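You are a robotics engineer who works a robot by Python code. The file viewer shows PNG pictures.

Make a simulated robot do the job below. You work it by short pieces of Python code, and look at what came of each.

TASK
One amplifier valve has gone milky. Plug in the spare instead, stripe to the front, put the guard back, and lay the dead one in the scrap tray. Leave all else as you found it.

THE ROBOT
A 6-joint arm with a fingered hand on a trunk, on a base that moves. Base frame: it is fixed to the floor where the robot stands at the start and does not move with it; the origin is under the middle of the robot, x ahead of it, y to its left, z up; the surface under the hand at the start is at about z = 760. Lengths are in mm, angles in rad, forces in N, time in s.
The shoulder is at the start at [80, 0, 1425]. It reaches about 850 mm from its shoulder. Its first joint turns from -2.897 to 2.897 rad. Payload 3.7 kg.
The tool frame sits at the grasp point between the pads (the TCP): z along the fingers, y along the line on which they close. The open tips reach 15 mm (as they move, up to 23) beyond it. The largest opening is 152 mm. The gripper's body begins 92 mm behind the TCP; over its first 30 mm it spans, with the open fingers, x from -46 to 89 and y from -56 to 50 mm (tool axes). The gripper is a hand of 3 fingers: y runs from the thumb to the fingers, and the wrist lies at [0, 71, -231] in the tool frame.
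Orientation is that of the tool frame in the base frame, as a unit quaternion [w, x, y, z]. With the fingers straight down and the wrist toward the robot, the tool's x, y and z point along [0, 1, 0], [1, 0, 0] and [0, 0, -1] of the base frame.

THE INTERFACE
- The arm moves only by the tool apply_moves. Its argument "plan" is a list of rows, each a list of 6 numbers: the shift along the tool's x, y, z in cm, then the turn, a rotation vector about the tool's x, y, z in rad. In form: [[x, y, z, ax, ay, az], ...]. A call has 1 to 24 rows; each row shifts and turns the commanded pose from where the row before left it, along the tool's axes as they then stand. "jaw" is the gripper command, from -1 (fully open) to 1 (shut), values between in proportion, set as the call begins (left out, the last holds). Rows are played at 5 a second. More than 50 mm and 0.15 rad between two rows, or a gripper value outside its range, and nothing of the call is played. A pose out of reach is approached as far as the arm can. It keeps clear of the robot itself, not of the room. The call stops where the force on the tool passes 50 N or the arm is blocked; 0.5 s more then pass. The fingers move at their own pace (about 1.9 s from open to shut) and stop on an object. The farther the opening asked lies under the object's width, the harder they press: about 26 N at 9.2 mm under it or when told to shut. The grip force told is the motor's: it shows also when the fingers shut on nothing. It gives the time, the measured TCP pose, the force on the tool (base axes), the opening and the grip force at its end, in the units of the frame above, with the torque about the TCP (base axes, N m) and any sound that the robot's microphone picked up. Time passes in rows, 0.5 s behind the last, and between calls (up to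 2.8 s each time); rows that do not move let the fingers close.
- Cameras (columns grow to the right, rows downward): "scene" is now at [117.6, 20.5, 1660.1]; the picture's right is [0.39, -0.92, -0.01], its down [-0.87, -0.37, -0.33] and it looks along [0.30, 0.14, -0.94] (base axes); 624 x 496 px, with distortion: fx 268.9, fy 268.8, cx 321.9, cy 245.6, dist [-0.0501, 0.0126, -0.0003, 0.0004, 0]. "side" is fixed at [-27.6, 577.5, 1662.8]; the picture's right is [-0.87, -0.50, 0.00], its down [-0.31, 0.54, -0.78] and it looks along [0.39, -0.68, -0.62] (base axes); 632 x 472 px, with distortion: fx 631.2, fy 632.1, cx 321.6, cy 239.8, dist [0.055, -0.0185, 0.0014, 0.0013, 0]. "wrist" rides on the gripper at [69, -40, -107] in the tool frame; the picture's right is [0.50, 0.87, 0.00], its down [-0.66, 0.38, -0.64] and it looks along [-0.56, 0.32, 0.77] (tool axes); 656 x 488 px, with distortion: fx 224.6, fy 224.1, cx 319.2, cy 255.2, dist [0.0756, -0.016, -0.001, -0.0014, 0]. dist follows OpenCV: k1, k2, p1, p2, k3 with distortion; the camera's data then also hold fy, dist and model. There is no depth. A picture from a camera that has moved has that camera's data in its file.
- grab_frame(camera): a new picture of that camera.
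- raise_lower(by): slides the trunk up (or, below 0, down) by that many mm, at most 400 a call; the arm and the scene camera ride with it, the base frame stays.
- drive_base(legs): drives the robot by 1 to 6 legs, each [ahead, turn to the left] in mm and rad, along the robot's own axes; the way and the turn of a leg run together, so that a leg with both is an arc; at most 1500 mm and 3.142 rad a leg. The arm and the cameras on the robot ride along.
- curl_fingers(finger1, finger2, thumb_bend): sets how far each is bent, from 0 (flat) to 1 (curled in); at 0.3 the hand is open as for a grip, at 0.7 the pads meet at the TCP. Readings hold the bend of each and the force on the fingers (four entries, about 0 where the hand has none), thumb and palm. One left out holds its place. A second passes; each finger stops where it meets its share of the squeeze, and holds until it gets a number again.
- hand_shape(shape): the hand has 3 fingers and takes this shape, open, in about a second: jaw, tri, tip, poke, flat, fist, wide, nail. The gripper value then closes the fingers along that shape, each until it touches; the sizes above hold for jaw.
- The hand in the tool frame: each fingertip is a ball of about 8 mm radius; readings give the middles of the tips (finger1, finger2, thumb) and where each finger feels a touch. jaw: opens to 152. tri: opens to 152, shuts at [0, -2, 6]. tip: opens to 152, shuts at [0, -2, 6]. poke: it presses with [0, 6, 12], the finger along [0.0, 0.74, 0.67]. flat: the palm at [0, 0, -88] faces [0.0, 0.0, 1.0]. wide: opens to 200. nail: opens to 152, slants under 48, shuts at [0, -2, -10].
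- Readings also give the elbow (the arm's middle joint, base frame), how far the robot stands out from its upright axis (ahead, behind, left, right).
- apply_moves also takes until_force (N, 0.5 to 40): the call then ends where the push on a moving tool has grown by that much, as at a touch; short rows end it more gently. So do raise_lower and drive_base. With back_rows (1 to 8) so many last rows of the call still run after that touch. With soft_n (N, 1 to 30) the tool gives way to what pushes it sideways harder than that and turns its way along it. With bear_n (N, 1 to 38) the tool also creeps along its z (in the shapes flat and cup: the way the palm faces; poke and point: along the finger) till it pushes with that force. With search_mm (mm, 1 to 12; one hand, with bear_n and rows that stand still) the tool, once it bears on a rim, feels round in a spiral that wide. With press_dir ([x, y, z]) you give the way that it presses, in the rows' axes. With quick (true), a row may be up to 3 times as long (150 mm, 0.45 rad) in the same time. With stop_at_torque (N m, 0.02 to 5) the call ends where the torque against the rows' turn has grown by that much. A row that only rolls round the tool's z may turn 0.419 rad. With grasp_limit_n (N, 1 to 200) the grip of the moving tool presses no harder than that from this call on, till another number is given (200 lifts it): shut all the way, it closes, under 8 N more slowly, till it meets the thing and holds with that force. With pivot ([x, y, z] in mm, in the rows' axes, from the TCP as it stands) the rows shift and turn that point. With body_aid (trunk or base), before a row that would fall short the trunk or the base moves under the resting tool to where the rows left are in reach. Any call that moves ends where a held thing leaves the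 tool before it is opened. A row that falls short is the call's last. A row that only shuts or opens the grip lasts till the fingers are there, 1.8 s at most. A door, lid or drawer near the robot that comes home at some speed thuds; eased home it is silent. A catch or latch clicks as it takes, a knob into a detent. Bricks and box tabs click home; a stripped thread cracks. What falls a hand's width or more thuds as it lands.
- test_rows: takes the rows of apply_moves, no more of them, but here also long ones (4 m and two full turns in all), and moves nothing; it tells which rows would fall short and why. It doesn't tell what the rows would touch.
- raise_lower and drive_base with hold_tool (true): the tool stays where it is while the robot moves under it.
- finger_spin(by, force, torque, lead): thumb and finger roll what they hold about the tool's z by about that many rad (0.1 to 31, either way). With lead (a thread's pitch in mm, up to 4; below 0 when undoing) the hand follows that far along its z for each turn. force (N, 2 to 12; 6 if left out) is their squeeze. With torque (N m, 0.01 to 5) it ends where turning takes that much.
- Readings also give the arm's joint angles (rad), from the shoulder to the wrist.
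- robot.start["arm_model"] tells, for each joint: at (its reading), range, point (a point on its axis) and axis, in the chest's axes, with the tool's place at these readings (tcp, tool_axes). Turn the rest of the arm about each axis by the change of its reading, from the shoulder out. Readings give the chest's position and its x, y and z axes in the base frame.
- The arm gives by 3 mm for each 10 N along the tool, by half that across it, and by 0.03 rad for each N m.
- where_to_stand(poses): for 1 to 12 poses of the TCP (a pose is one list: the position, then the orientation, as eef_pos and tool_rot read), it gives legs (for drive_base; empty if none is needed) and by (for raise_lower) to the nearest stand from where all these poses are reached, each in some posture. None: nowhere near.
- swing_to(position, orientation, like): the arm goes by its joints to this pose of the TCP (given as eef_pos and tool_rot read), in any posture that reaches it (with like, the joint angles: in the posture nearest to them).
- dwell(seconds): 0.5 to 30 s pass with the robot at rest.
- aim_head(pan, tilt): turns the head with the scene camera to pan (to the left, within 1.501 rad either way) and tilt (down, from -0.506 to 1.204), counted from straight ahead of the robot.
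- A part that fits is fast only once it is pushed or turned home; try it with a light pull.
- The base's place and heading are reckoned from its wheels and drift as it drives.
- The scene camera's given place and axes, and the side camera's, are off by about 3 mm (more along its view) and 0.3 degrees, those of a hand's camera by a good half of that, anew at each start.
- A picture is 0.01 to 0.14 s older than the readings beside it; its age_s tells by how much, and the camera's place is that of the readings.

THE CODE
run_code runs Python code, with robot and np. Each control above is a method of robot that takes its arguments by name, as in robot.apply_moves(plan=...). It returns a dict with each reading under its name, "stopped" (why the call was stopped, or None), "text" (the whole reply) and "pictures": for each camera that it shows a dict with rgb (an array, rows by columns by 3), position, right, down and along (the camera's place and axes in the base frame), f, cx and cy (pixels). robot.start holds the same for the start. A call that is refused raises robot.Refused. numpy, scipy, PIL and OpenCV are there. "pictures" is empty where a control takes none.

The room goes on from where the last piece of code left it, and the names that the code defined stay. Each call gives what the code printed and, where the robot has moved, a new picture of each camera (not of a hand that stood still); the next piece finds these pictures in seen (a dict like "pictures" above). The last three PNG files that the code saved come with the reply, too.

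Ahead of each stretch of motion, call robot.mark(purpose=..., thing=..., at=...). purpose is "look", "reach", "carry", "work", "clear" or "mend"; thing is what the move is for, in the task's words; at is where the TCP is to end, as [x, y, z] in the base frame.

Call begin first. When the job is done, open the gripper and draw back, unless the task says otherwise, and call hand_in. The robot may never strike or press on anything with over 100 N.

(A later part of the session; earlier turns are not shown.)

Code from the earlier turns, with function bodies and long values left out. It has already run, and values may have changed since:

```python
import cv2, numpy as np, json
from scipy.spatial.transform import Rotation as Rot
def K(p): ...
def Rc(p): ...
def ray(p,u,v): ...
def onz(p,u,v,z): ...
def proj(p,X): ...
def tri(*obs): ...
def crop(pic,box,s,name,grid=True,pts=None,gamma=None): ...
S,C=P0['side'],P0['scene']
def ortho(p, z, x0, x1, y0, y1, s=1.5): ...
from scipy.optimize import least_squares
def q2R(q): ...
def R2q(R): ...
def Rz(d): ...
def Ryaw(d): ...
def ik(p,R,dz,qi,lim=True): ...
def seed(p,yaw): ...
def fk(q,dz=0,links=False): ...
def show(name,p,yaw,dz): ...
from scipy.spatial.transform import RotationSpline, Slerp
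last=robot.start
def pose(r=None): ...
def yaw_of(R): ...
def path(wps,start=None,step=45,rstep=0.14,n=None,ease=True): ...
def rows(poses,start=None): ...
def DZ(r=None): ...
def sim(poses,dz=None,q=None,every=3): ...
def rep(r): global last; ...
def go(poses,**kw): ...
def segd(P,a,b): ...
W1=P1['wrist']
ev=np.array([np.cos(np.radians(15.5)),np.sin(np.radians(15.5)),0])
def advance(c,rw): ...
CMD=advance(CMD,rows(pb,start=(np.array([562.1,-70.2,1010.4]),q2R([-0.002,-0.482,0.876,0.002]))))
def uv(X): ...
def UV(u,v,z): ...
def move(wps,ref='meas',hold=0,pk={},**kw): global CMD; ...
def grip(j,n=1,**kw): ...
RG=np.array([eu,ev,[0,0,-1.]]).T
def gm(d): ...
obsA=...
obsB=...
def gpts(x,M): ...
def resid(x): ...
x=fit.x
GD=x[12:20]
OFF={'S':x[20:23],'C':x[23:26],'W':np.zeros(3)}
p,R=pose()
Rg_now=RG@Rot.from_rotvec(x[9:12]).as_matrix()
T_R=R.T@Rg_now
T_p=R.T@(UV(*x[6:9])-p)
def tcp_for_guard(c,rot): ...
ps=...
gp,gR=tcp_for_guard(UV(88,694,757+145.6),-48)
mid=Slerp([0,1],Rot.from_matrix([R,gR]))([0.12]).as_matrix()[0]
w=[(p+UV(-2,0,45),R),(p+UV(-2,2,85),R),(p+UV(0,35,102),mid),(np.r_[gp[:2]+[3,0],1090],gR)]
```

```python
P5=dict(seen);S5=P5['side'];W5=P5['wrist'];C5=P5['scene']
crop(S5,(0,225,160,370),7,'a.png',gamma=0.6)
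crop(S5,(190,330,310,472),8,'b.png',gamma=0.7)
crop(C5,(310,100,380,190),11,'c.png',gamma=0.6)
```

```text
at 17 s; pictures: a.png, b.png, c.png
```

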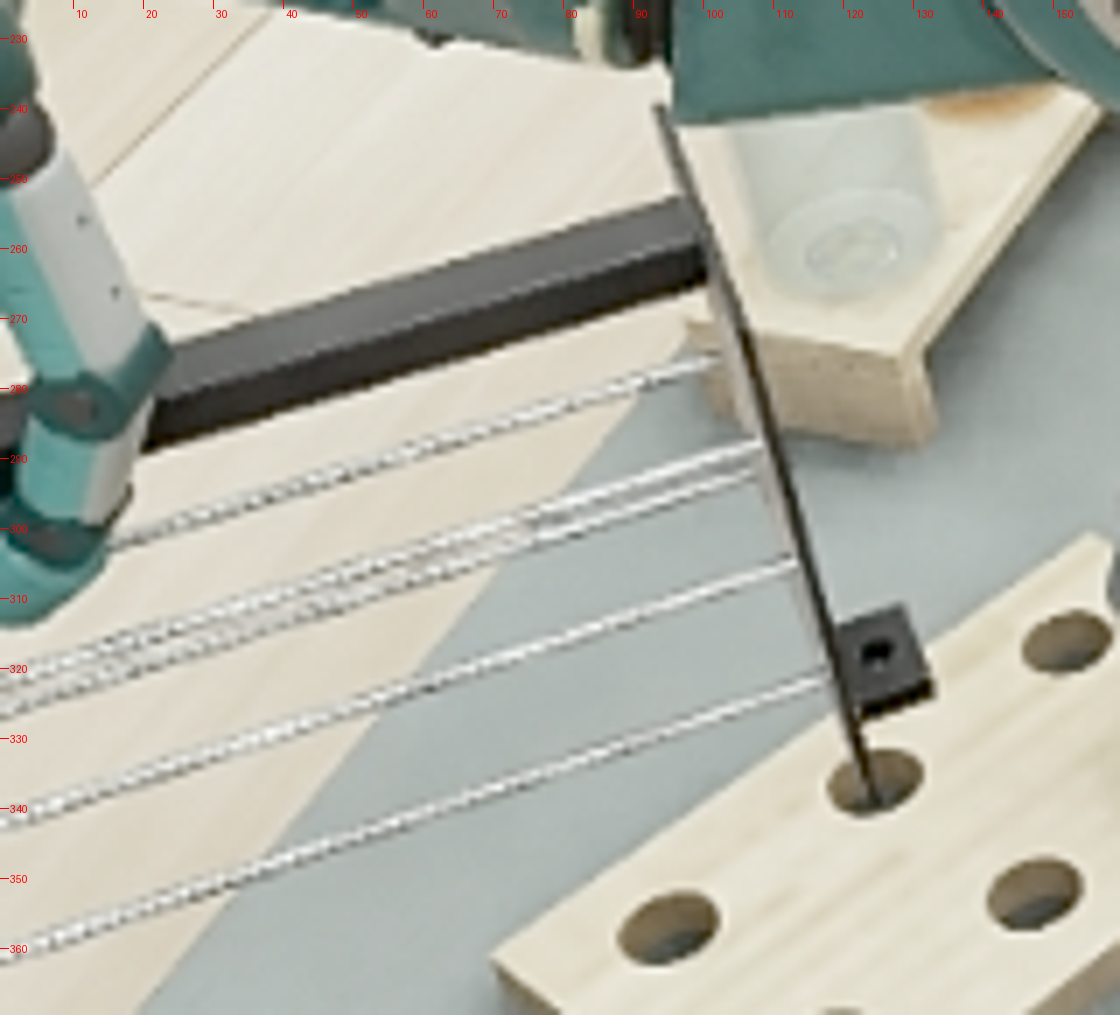

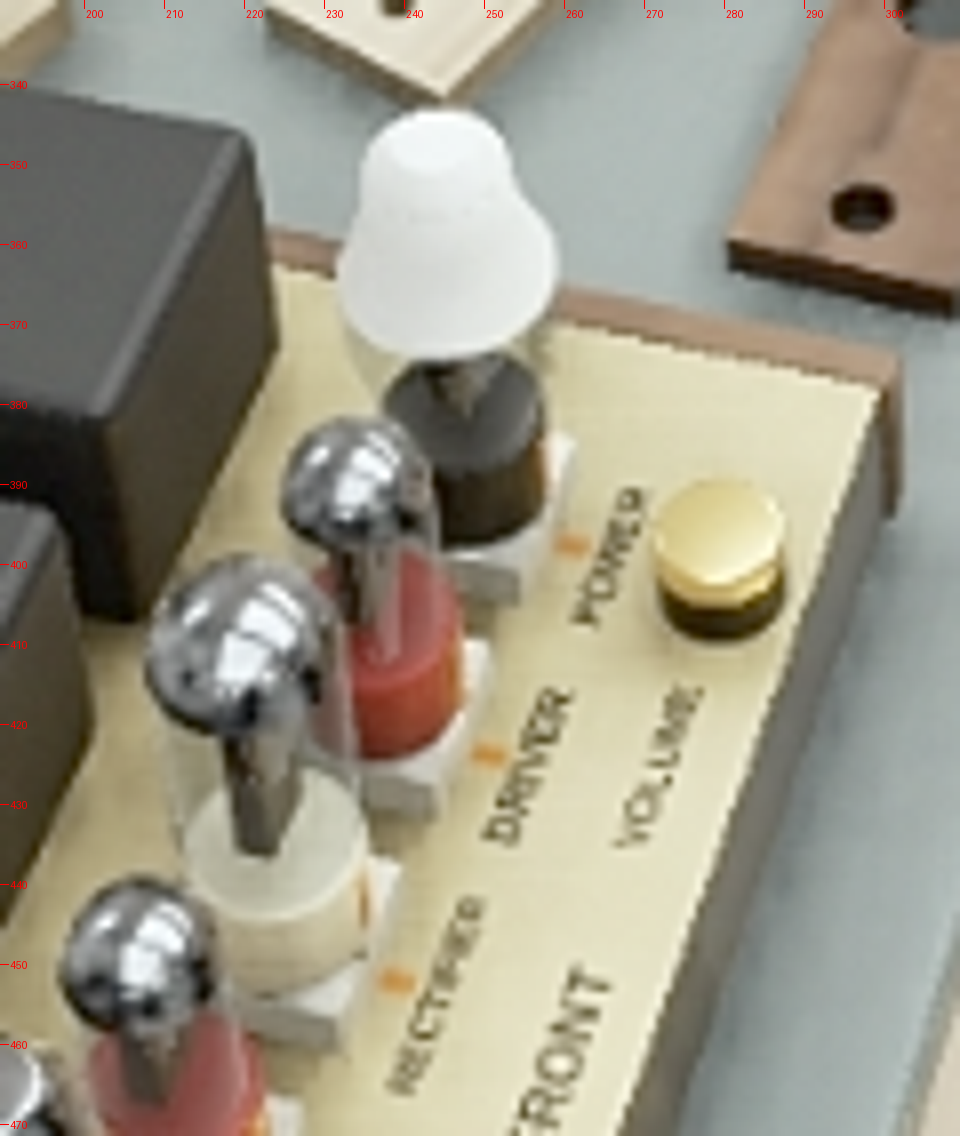

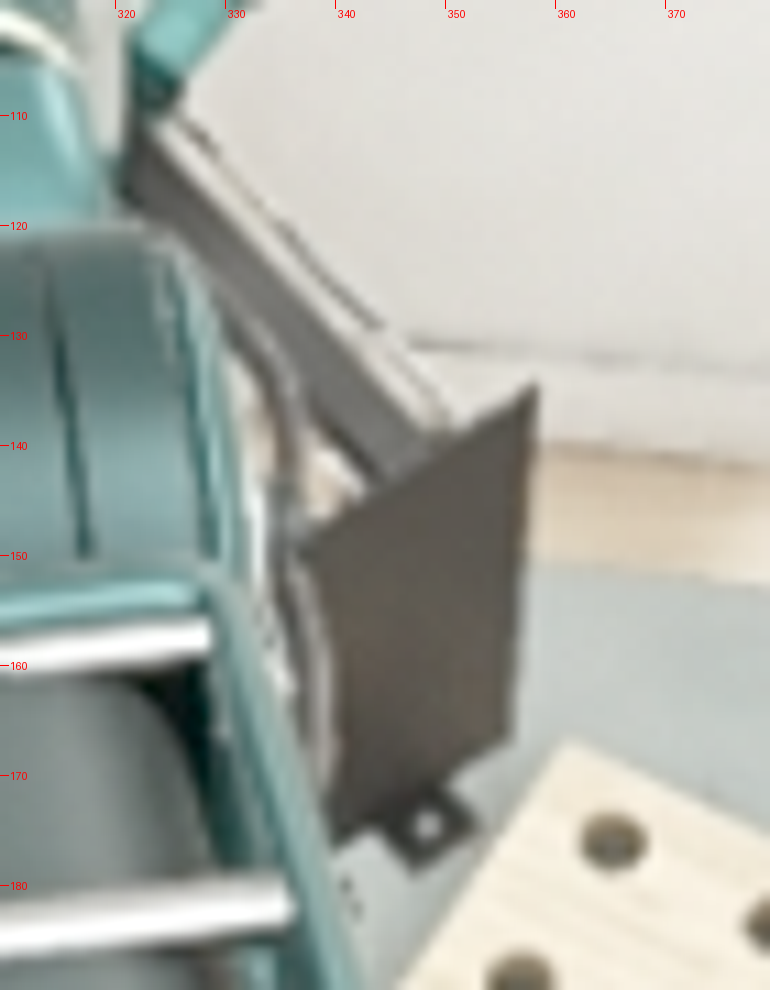

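```python
def fitguard(obs,x0):
    M=gm(GD)
    def f(x):
        G=gpts(x,M);r=[]
        for c,p,d in obs:
            for k,v in d.items(): r+=list(proj(p,G[k]+OFF[c])[0]-v)
        return np.array(r)
    s=least_squares(f,x0);print('fit',s.x[:3],np.degrees(s.x[3:]),'rms',np.sqrt(np.mean(s.fun**2)).round(2));return s.x
x5=fitguard([('S',S5,{'Rbt':(93.5,239.5),'Rfb':(124.5,340),'Rbbar':(97.5,252.3),'Rfbar':(100,258.3),'Rb1':(102,275.5),'Rf3':(117.5,321.5),'Rf2':(113,305)}),
 ('C',C5,{'Rbt':(358.5,134.3),'Rft':(337,149.5),'Rbb':(356,166.7),'Rfb':(339.5,176)}),
 ('W',W5,{'Lft':(275.5,373),'Lbbar':(228,370),'Lfbar':(246,372)})],np.r_[88,697,1108,0,0,np.radians(48)])
G=gpts(x5,gm(GD))
for k in ('Rfb','Rbb','Lfb','Lbb'): print(k,uv(G[k]))
Rg5=RG@Rot.from_rotvec(x5[3:]).as_matrix();print('guard axes\n',Rg5.round(3).tolist())
hole,e=tri((S5,124.7,317.5),(C5,348.5,174.5));print('hole in guard frame',Rg5.T@(hole-OFF['S']/2-UV(*x5[:3])),e)
crop(W5,(200,250,330,385),8,'a.png',gamma=0.5,pts=proj(W5,np.array(list(G.values()))))
crop(W5,(400,0,610,180),6,'b.png',gamma=0.6)
```

```text
fit [  80.21  693.67 1104.78] [-3.85  1.64 47.54] rms 3.94
Rfb [ 15.99 581.52 950.87]
Rbb [-36.5  629.41 954.32]
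Lfb [196.65 778.57 964.7 ]
Lbb [144.16 826.46 968.15]
guard axes
 [[0.529, 0.846, 0.069], [0.847, -0.531, 0.018], [0.052, 0.049, -0.997]]
hole in guard frame [-151.11   -0.23  125.68] [1.4509153709343467, 1.450915370934163]
at 17 s; pictures: a.png, b.png
```

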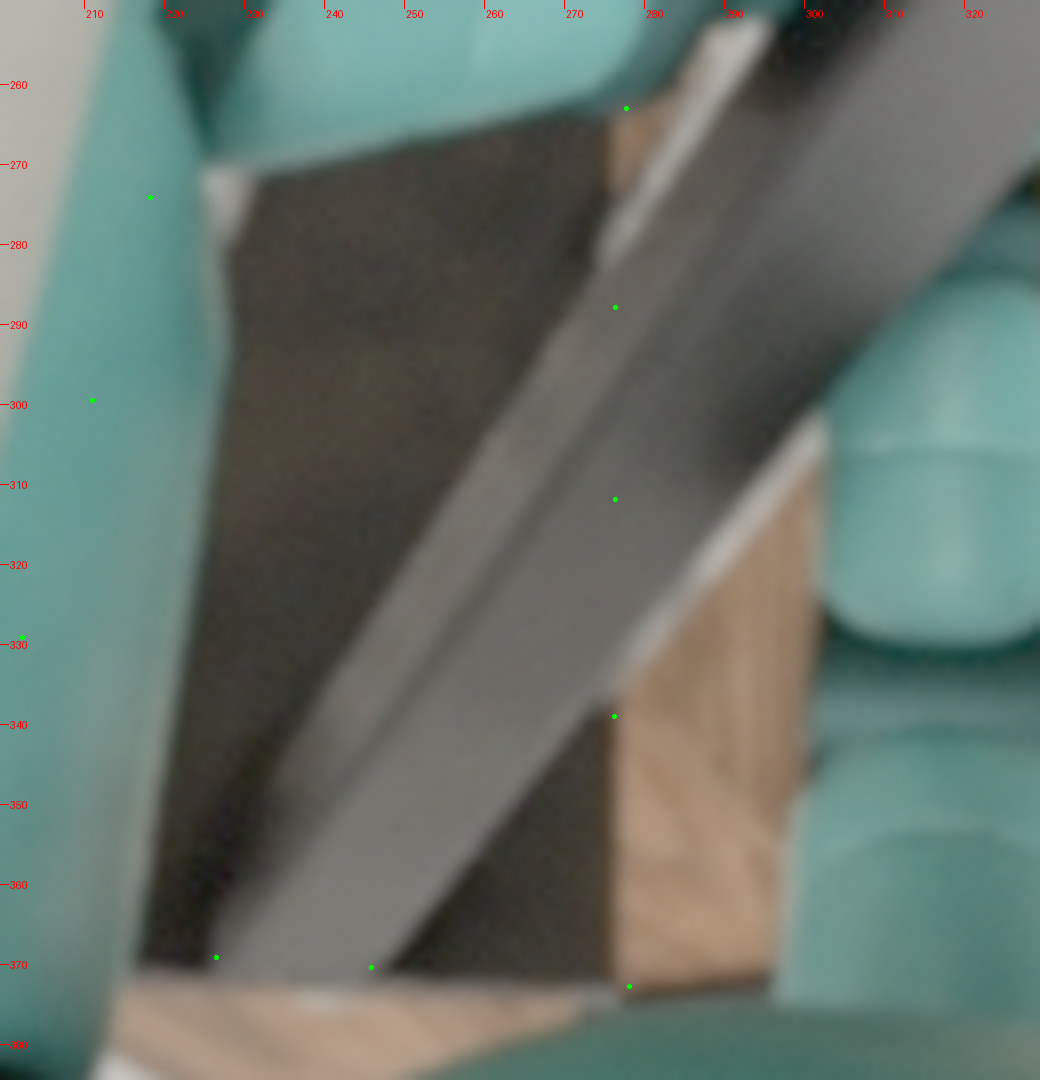

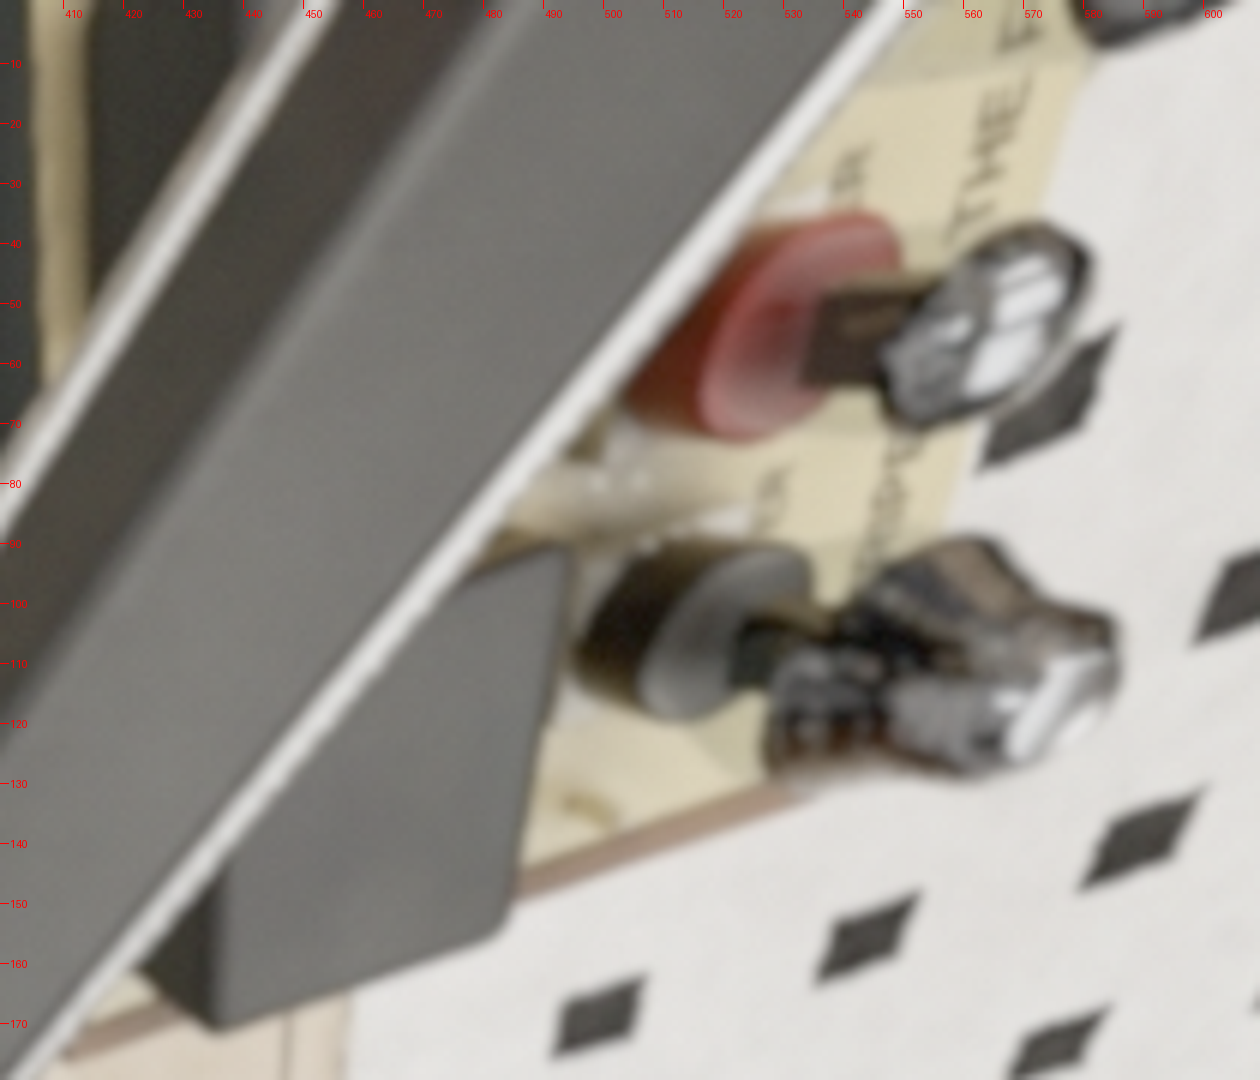

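```python
def gm(d):
    a,b,H,rv,r1,r2,r3,bw=d[:8]
    M={}
    for s,su in (('R',-1),('L',1)):
        M[s+'hole']=[su*d[8],0,d[9]]
        for f,sv in (('b',1),('f',-1)):
            M[s+f+'t']=[su*a,sv*b,0];M[s+f+'b']=[su*a,sv*b,H];M[s+f+'bar']=[su*a,sv*bw,0]
            for i,r in enumerate((r1,r2,r3)): M[s+f+str(i+1)]=[su*(a-2),sv*rv,r]
    return {k:np.array(v,float) for k,v in M.items()}
obsC=[('S',S5,{'Rbt':(93.5,239.5),'Rfb':(124.5,340),'Rbbar':(97.5,252.3),'Rfbar':(100,258.3),'Rb1':(102,275.5),'Rf3':(117.5,321.5),'Rf2':(113,305),'Rhole':(124.7,317.5)}),
 ('C',C5,{'Rbt':(358.5,134.3),'Rft':(337,149.5),'Rbb':(356,166.7),'Rfb':(339.5,176),'Rhole':(348.5,174.5)}),
 ('W',W5,{'Lft':(276.5,373),'Lbbar':(227.5,371),'Lfbar':(246.5,372),'Lf3':(275,283)})]
def resid(x,pr=False):
    M=gm(x[18:28]);off={'S':x[28:31],'C':x[31:34],'W':np.zeros(3)};r=[]
    for n,ob,xx in (('A',obsA,x[:6]),('B',obsB,x[6:12]),('C',obsC,x[12:18])):
        G=gpts(xx,M)
        for c,p,d in ob:
            for k,v in d.items():
                e=proj(p,G[k]+off[c])[0]-v;r+=list(e)
                if pr and np.linalg.norm(e)>1.8: print(n,c,k,e)
    return np.r_[r,x[28:34]/6,x[3:5]*300]
xa=np.r_[x[:12],x5,GD[:8],148,130,np.zeros(6)]
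fit=least_squares(resid,xa,loss='soft_l1');xa=fit.x;resid(xa,True)
for i in range(3): print(xa[6*i:6*i+3],np.degrees(xa[6*i+3:6*i+6]))
print('dims',xa[18:28],'offs',xa[28:])
```

```text
A W Rbt [1.56 3.41]
A W Rbb [-0.51  2.58]
A W Rb1 [-0.21 -5.31]
A W Rb2 [-0.24 -5.27]
A W Rb3 [-0.97 -5.75]
C S Rb1 [ -4.65 -17.84]
C C Rfb [-2.9   2.64]
[ 55.4  414.07 954.8 ] [ 0.   -0.09  0.21]
[  55.64  412.78 1000.88] [-3.57  0.91  0.04]
[  83.73  693.25 1109.77] [-4.33 -1.31 48.14]
dims [135.27  35.42 142.57  32.17  31.29  65.79 101.71   7.43 147.41 134.84] offs [-2.83 -1.71 -2.19 -1.94 -1.08  4.93]
at 17 s; pictures: none, as the robot has not moved
```

```python
del obsC[0][2]['Rb1']
for k in ('Rb1','Rb2','Rb3'): del obsA[3][2][k]
fit=least_squares(resid,xa,loss='soft_l1');xa=fit.x;resid(xa,True)
GD=xa[18:28];OFF={'S':xa[28:31],'C':xa[31:34],'W':np.zeros(3)};GREST=xa[:6].copy();print(GREST[:3],np.degrees(GREST[3:]),GD,OFF)
G=gpts(xa[12:18],gm(GD))
for k in ('Rfb','Rbb','Lfb','Lbb'): print(k,uv(G[k]))
def trunk(by,**kw):
    global CMD
    p0=pose()[0];r=rep(robot.raise_lower(by=by,**kw));CMD=(CMD[0]+pose()[0]-p0,CMD[1]) if not r['stopped'] else pose();return r
trunk(-180)
p,R=pose()
move([(p+[0,0,-45],R)],pk=dict(n=12,ease=False),until_force=3)
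print(last['fingertips'],last.get('touch'),last['finger forces'])
```

```text
C C Rfb [-2.35  2.9 ]
[ 54.49 414.12 953.08] [-0.    0.04  0.08] [137.84  35.53 143.34  32.47  31.66  67.91 103.8    7.52 149.61 136.38] {'S': array([-1.13, -2.34, -4.34]), 'C': array([-0.35,  0.07,  1.4 ]), 'W': array([0., 0., 0.])}
Rfb [ 10.36 577.48 962.87]
Rbb [-41.86 625.36 968.26]
Lfb [196.68 780.67 963.36]
Lbb [144.46 828.54 968.75]
t 20.2 stop None pos [643.6 269.1 911.1] yaw 147.2 z [-0.076, 0.013, -0.997] F [0.3, 0.6, -4.5] T [0.06, -0.02, 0.02] w 10.3 grip 25.8 q [-0.55, 1.091, 0.0, 0.745, -0.581, -1.539, -2.094] dz -180.0
NOT MOVED: would fall short: row 6, 10 (row 6: the arm is stretched; short by 5.0 mm and 0.0 rad; the last pose is in reach with the trunk moved by -50.0 mm; with body_aid the robot looks for a place from which the rows are in reach)
fingertips at the last pose, as now bent (base frame): [[638.0, 266.0, 861.0], [644.0, 274.0, 862.0], [650.0, 264.0, 864.0]]
Traceback (most recent call last):
  File "code26", line 13, in <module>
    move([(p+[0,0,-45],R)],pk=dict(n=12,ease=False),until_force=3)
    ~~~~^^^^^^^^^^^^^^^^^^^^^^^^^^^^^^^^^^^^^^^^^^^^^^^^^^^^^^^^^^
  File "code15", line 10, in move
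    print('NOT MOVED:',t);raise RuntimeError('short')
                          ^^^^^^^^^^^^^^^^^^^^^^^^^^^
RuntimeError: short
at 20 s; pictures: scene, wrist, side
```

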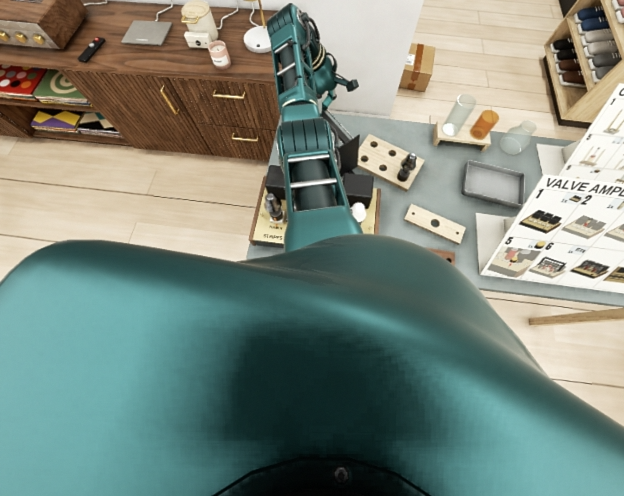

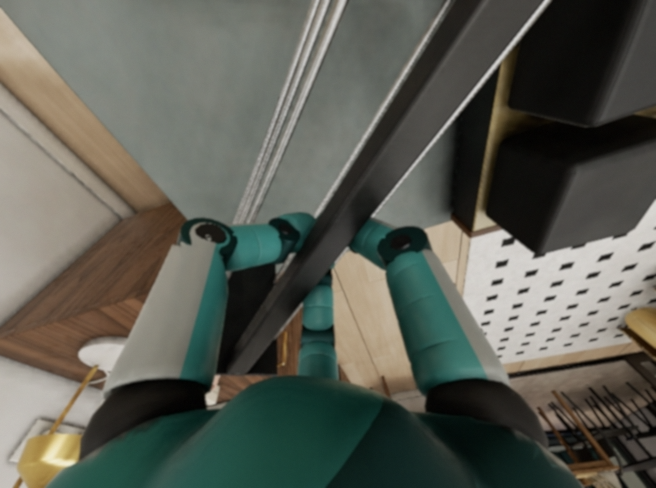

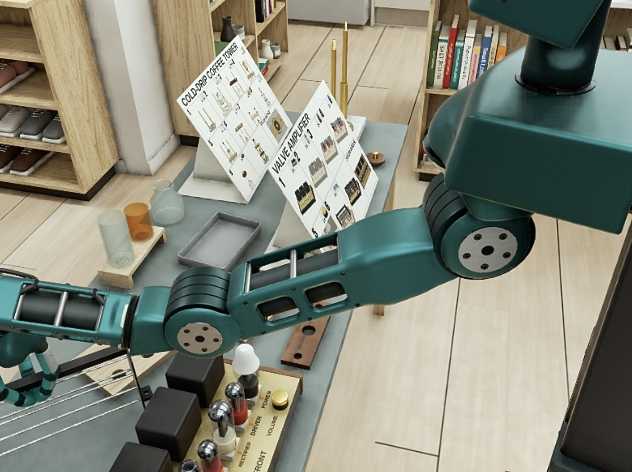

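```python
trunk(-38,until_force=3.5)
print(last['text'])
```

```text
t 22.9 stop the force on the tool changed by as much as was asked; the commanded pose is now the measured one pos [642.7 268.  881.7] yaw 147.1 z [-0.066, 0.016, -0.998] F [0.5, -0.5, -4.8] T [-0.01, 0.06, 0.03] w 10.4 grip 26.4 q [-0.55, 1.082, 0.0, 0.777, -0.583, -1.552, -2.105] dz -208.0
time: 22.9
eef_pos: [642.7, 268.0, 881.7]
tool_rot: [-0.025, -0.478, 0.878, 0.023]
contact_force: [0.5, -0.5, -4.8]
torque: [-0.01, 0.06, 0.03]
width: 10.4
grip_force: 26.4
shape: jaw
bend: [0.71, 0.71, 0.67]
finger forces: [1.4, 1.6, 0.0, 0.0, 0.1, 0.0]
fingertips: [[5.0, 3.2, 4.7], [-5.9, 3.5, 3.8], [0.5, -8.6, 1.0]]
touch: [[20.9, 4.5, -10.7], [-20.9, 4.5, -11.0], -]
joint angles: [-0.55, 1.082, 0.0, 0.777, -0.583, -1.552, -2.105]
elbow: [354.7, 165.5, 1082.8]
trunk travel left (down, up): [-577.0, 263.0]
robot x, y, heading: [1.9, -1.2, -0.005]
stands out: [704.0, 267.0, 361.0, 304.0]
chest position: [29.5, 0.3, 1217.8]
chest axes: [[0.9997, 0.0, -0.0235], [0.0, 1.0, -0.0003], [0.0235, 0.0003, 0.9997]]
head pan, tilt: [0.405, 1.213]
stopped: the force on the tool changed by as much as was asked; the commanded pose is now the measured one
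at 23 s; pictures: scene, wrist, side
```

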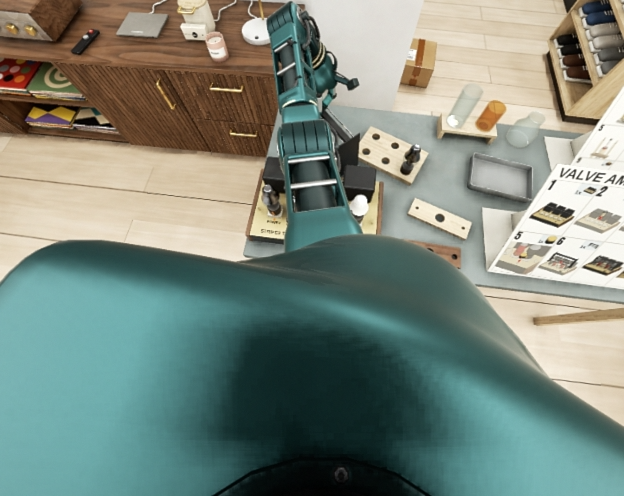

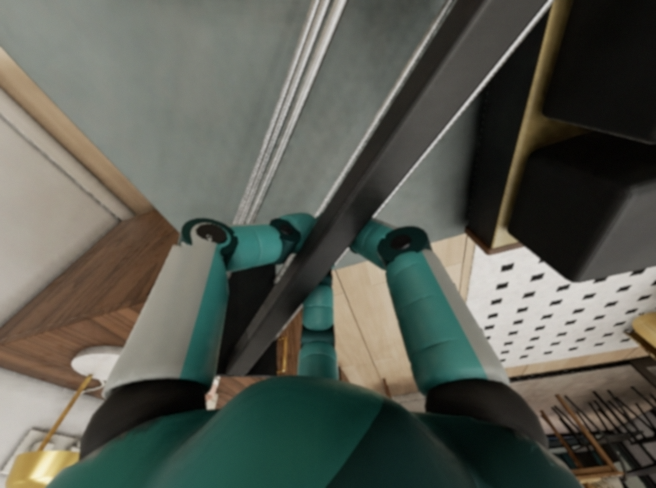

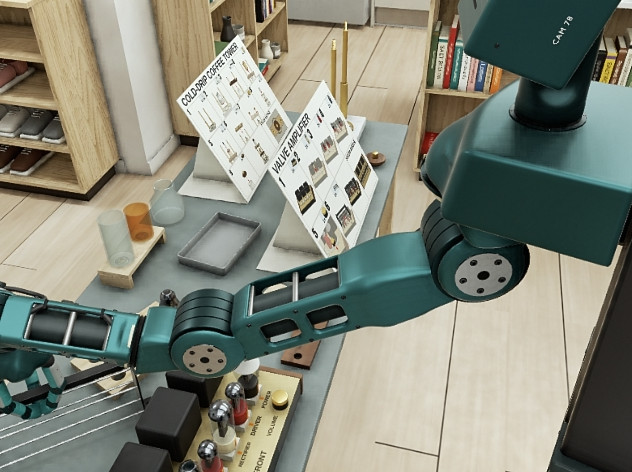

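```python
robot.mark(purpose='clear',thing='guard',at=[643,268,1090])
grip(0.26,n=2)
```

```text
t 24.6 stop None pos [641.8 267.3 886.1] yaw 147.0 z [-0.065, 0.031, -0.997] F [0.6, -0.6, 9.7] T [0.22, 0.02, -0.15] w 58.6 grip 0.1 q [-0.546, 1.084, 0.0, 0.789, -0.574, -1.559, -2.107] dz -208.0
   tips [[33.9, 20.3, 6.5], [-33.1, 19.6, 5.1], [0.4, -37.6, 6.4]] [2.3, 7.5, 0.1, 0.0, 0.0, 0.1] ['touch: [[37.1, 16.0, 15.8], [-34.1, 14.6, 15.2], -]']
at 25 s; pictures: scene, wrist, side
```

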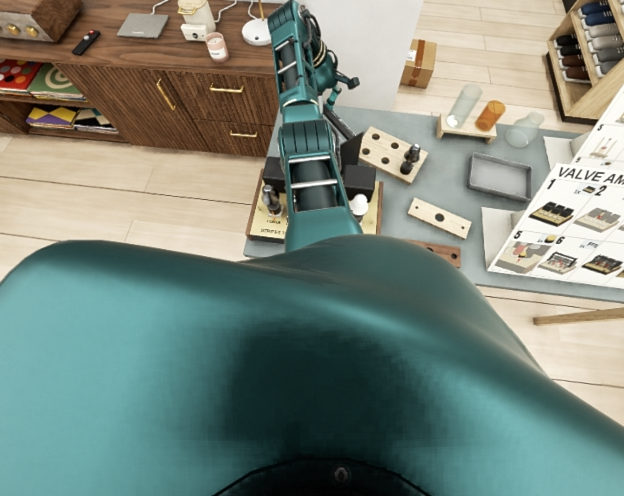

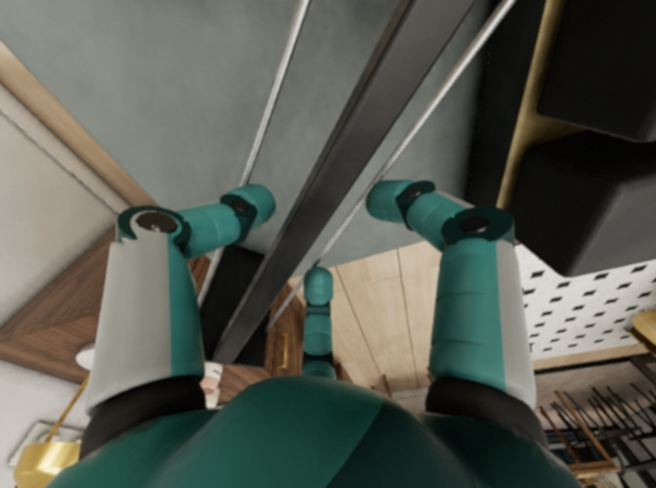

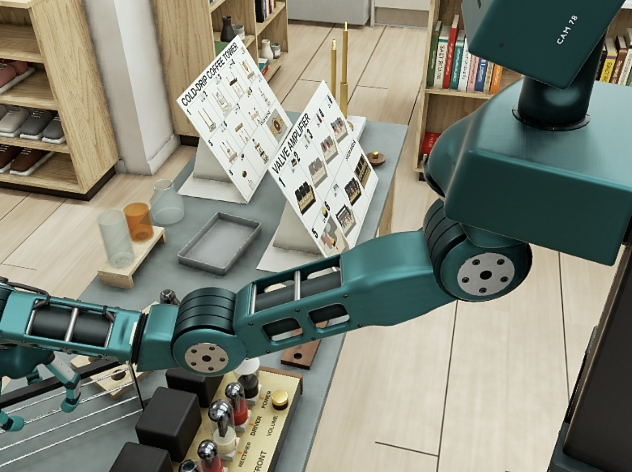

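```python
P6=dict(seen);GPARK=pose()
trunk(228)
```

```text
t 28.2 stop None pos [ 642.8  268.6 1109.6] yaw 147.2 z [-0.071, 0.023, -0.997] F [-0.3, -0.8, -0.1] T [-0.01, -0.02, 0.0] w 55.8 grip 0.1 q [-0.552, 1.058, 0.0, 0.826, -0.576, -1.574, -2.114] dz 20.0
at 28 s; pictures: scene, wrist, side
```

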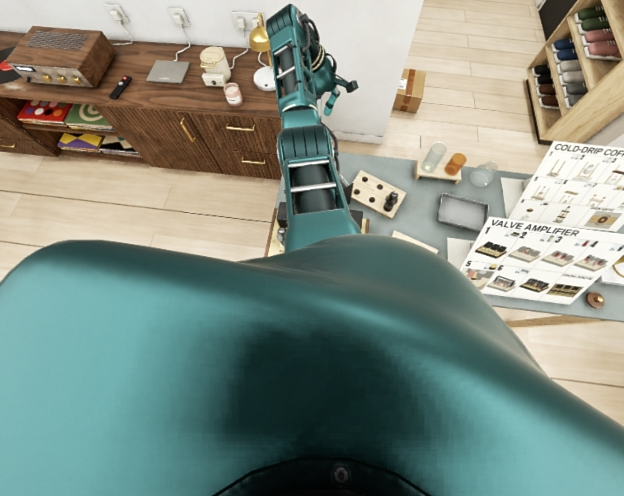

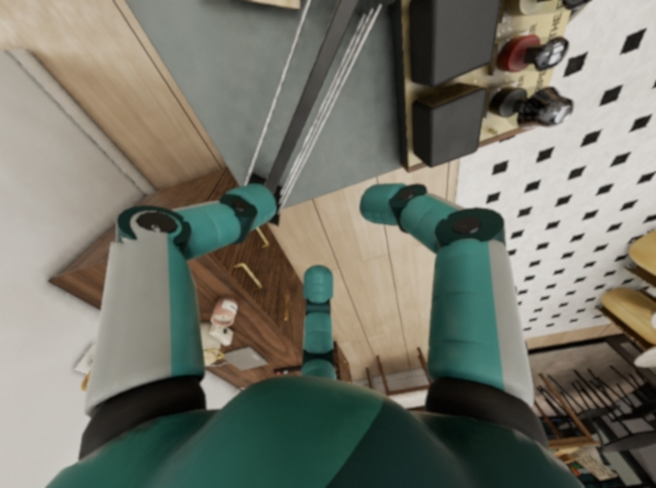

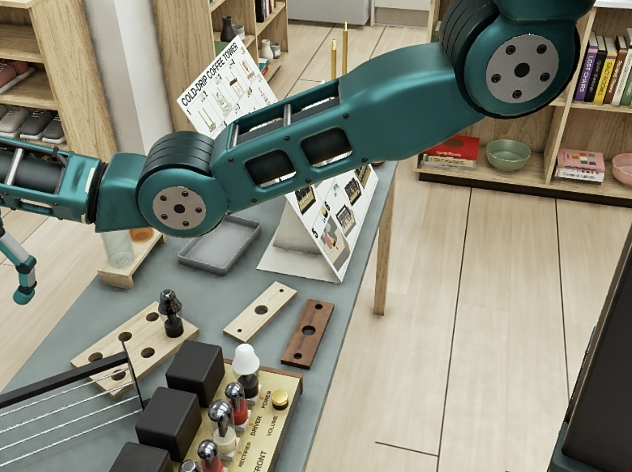

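```python
P7=dict(seen);S7=P7['side']
def corr(p,c):
    q=dict(p);q['position']=np.array(p['position'])-OFF[c];return q
Sc=corr(S7,'S')
def onv(p,a,b,v):
    o,d=ray(p,a,b);return uv(o+d*(v-o@ev)/(d@ev))
for n,a in dict(top=(243.3,347),dome=(243.8,352.5),shoulder=(245.3,362.5),basetop=(247.2,380.5),basebot=(248,390),rect_top=(219.5,406),rectbase=(223.7,435.5),drv=(233.5,387),drvbasetop=(237,407)).items(): print(n,onv(Sc,*a,414.1))
crop(P6['scene'],(335,185,390,240),14,'a.png')
crop(S7,(225,338,270,410),14,'b.png',gamma=1.0)
crop(S7,(150,283,195,345),14,'c.png',gamma=0.7)
```

```text
top [-49.84 414.1  926.78]
dome [-49.45 414.1  914.59]
shoulder [-50.92 414.1  889.51]
basetop [-50.64 414.1  845.88]
basebot [-49.71 414.1  822.9 ]
rect_top [ 52.31 414.1  912.23]
rectbase [ 53.43 414.1  842.96]
drv [  0.83 414.1  892.03]
drvbasetop [ -2.21 414.1  839.45]
at 28 s; pictures: a.png, b.png, c.png
```

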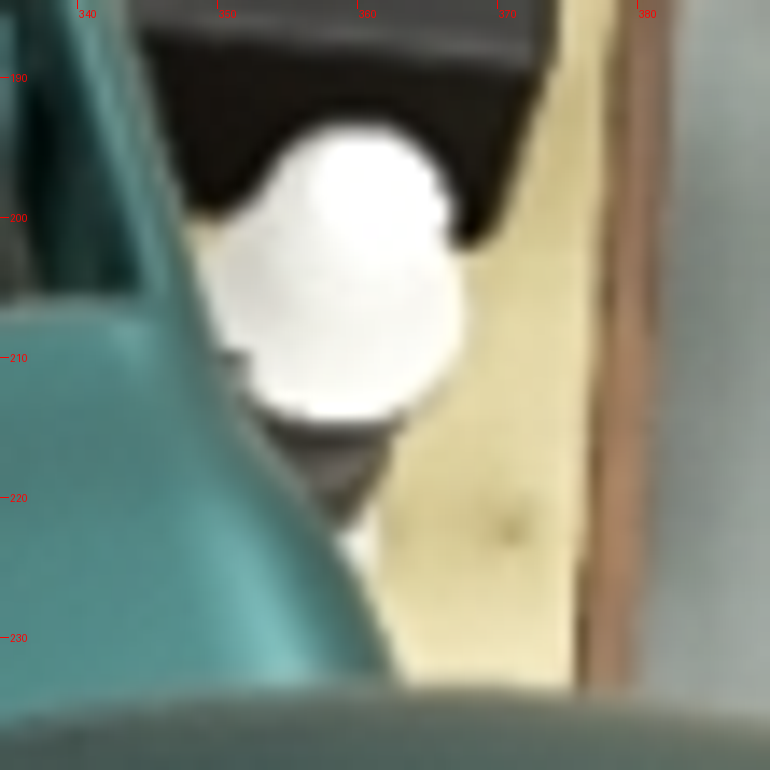

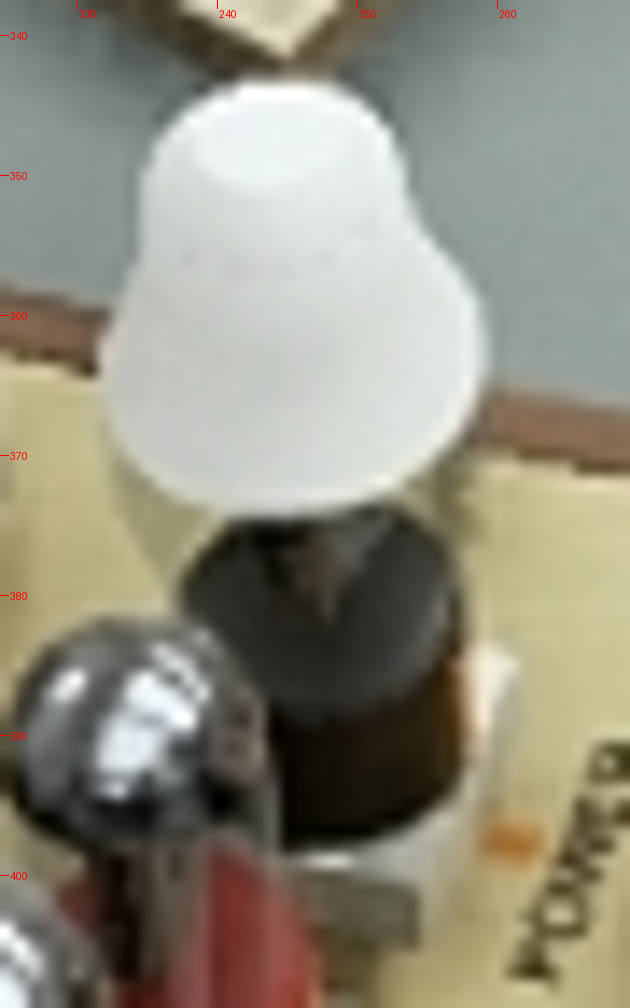

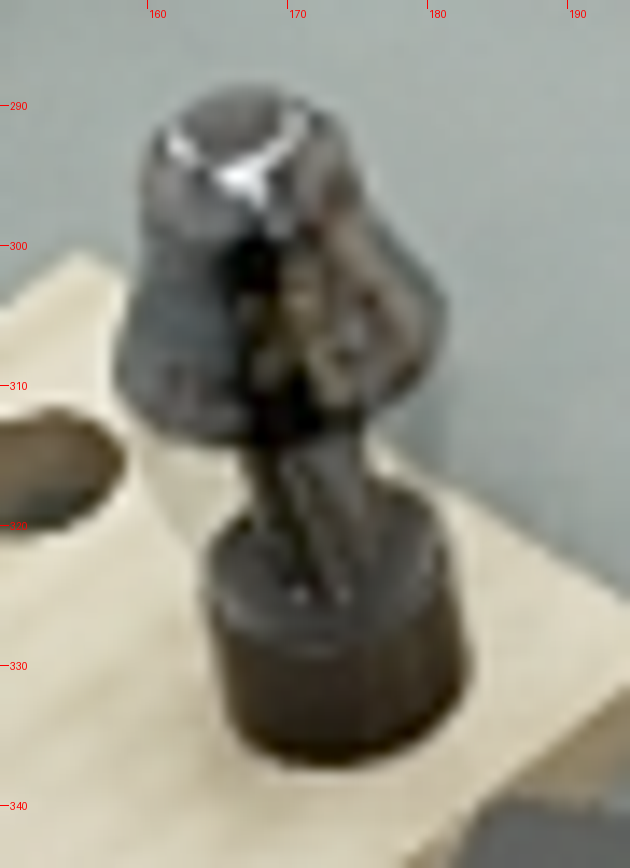

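```python
DV=UV(-49.5,414.1,0)
robot.mark(purpose='reach',thing='milky valve',at=(DV+[0,0,891]).round(1).tolist())
w=[(DV+UV(25,45,1000),Ryaw(124)),(DV+[0,0,950],Ryaw(116))]
sim(path(w,start=CMD))
move(w,ref='cmd',pk=dict(step=40),jaw=0.08)
```

```text
0 [ 627.  255. 1102.] 145 [-0.56  0.96  0.    1.   -0.6  -1.65 -2.13] 0.0
3 [ 531.  173. 1063.] 135 [-0.53  0.55  0.    1.67 -0.71 -1.92 -2.17] 0.0
6 [446.  96. 997.] 123 [-0.48  0.19  0.    1.96 -0.77 -1.93 -2.03] 0.0
8 [412.  63. 950.] 116 [-0.44  0.05  0.    1.96 -0.75 -1.87 -1.87] 0.0
t 31.3 stop None pos [415.1  61.6 949. ] yaw 116.5 z [0.01, 0.017, -1.0] F [0.1, 1.3, 0.3] T [0.01, -0.01, 0.0] w 69.2 grip 0.0 q [-0.419, 0.038, 0.0, 1.979, -0.731, -1.855, -1.874] dz 20.0
   rows 10 cmd [412.3  63.  950. ] 116.0 snd []
at 31 s; pictures: scene, wrist, side
```

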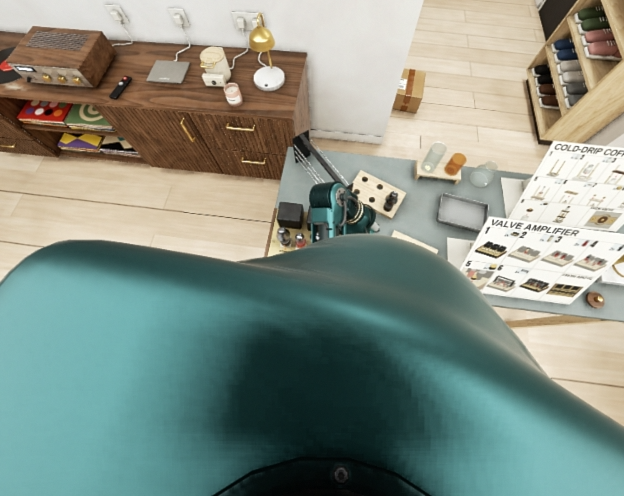

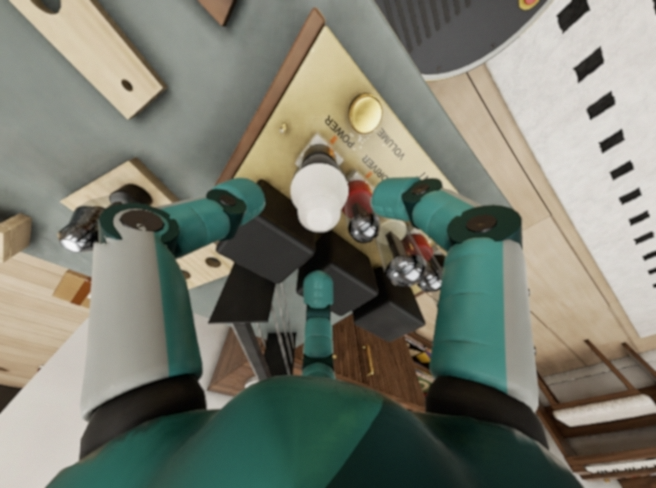

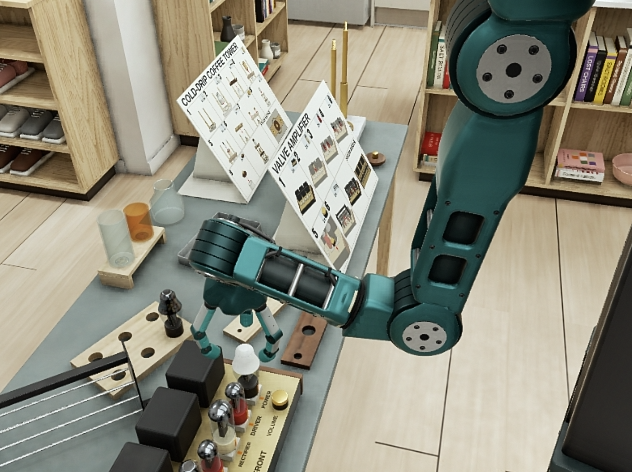

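```python
P8=dict(seen);W8=P8['wrist']
def ring(c,r,n=40,R=np.eye(3)):
    a=np.linspace(0,2*np.pi,n,endpoint=False);return np.array(c)+(r*np.c_[np.cos(a),np.sin(a),0*a])@R.T
pts=np.r_[ring(DV+[0,0,887],22),ring(DV+[0,0,916],14),ring(DV+[0,0,821],16.5),ring(DV+[0,0,846],16.5)]
crop(W8,(265,110,375,245),9,'a.png',pts=proj(W8,pts))
crop(W8,(265,110,375,245),9,'b.png')
```

```text
at 31 s; pictures: a.png, b.png
```

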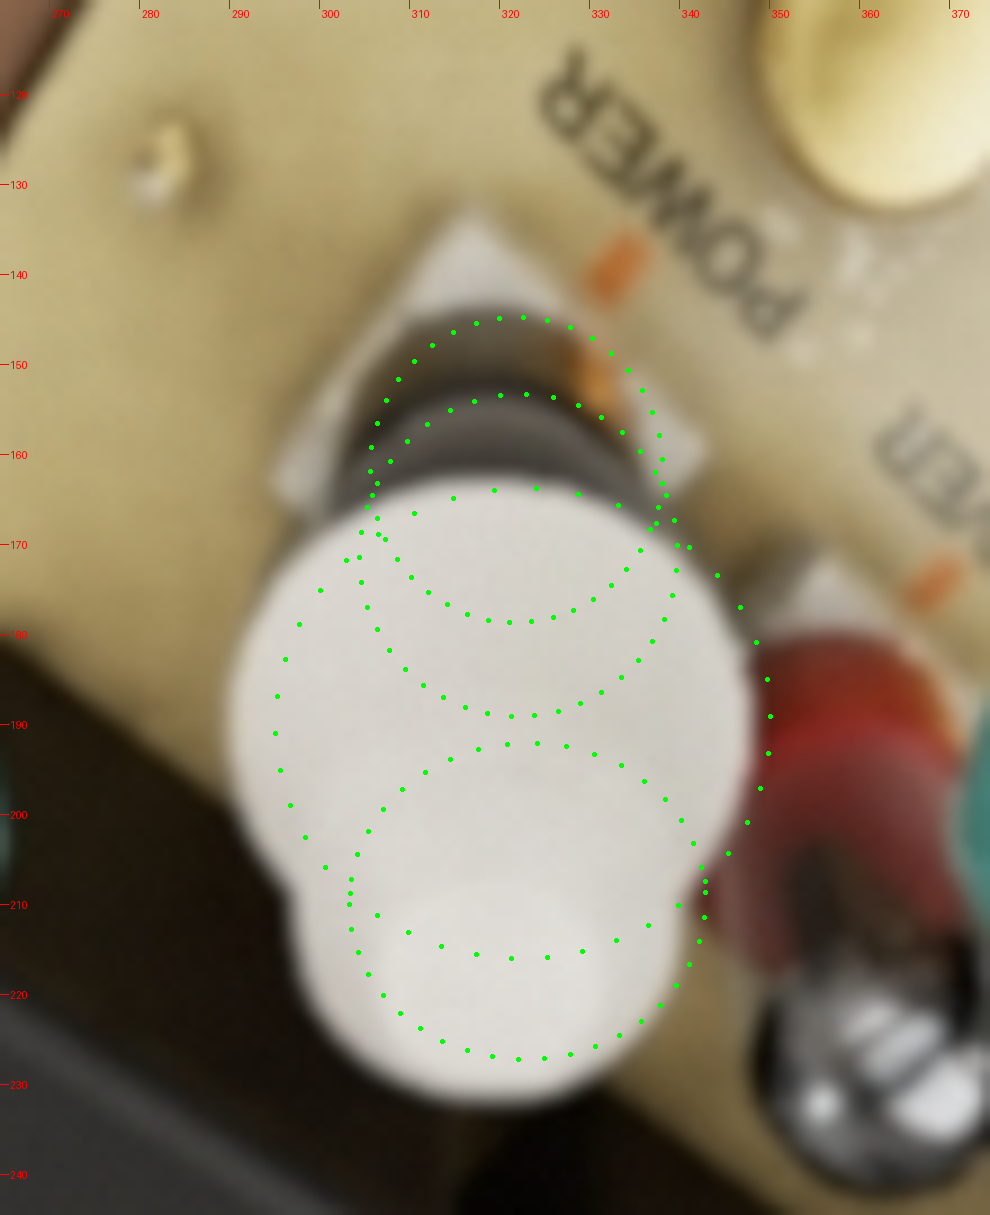

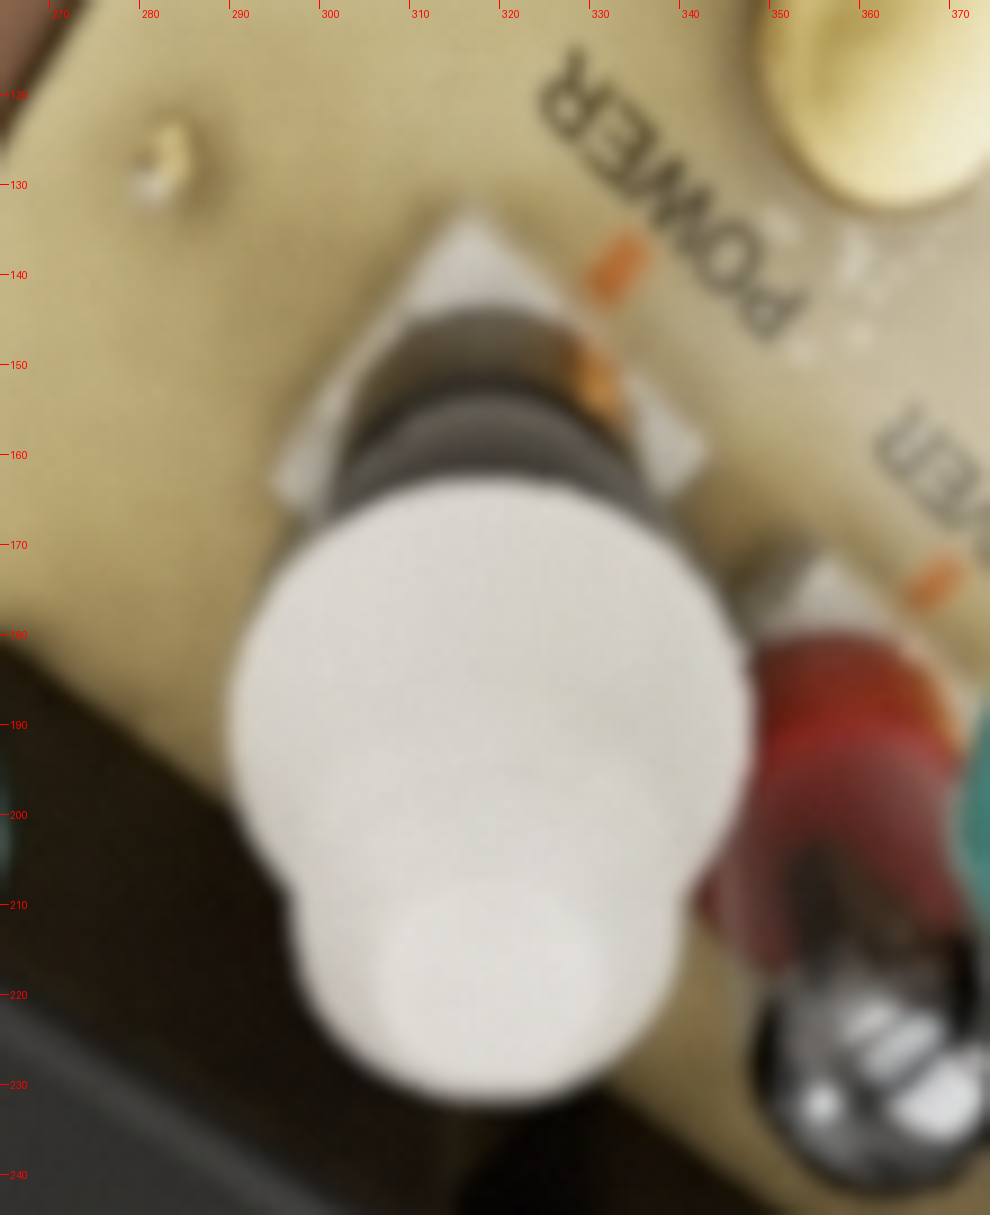

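```python
DV=np.array([414.6,61.4,0])
robot.mark(purpose='reach',thing='milky valve',at=[414.6,61.4,889])
move([(DV+[0,0,889],Ryaw(116))],pk=dict(step=16),jaw=0.16)
grip(1.0,n=4)
print(last['mean force'])
```

```text
t 32.7 stop None pos [412.9  61.2 887.5] yaw 115.9 z [0.003, -0.003, -1.0] F [0.2, 0.0, 0.5] T [0.0, -0.01, 0.01] w 63.4 grip 0.1 q [-0.426, 0.019, 0.0, 1.765, -0.717, -1.698, -1.716] dz 20.0
   rows 5 cmd [411.1  61.8 890. ] 115.5 snd []
t 34.8 stop None pos [413.   61.  887.3] yaw 115.9 z [0.003, -0.003, -1.0] F [0.4, -0.3, 0.7] T [0.01, 0.01, -0.09] w 38.8 grip 25.7 q [-0.426, 0.019, 0.0, 1.765, -0.717, -1.698, -1.716] dz 20.0
   tips [[24.7, 14.0, 6.6], [-21.1, 12.4, 4.7], [0.0, -25.9, 5.7]] [21.8, 19.6, 0.0, 0.1, 22.3, 0.0] ['touch: [[21.5, 11.0, 6.1], [-16.4, 11.1, 5.0], [0.2, -21.8, 6.0]]']
[0.07, -0.05, 0.16]
at 35 s; pictures: scene, wrist, side
```

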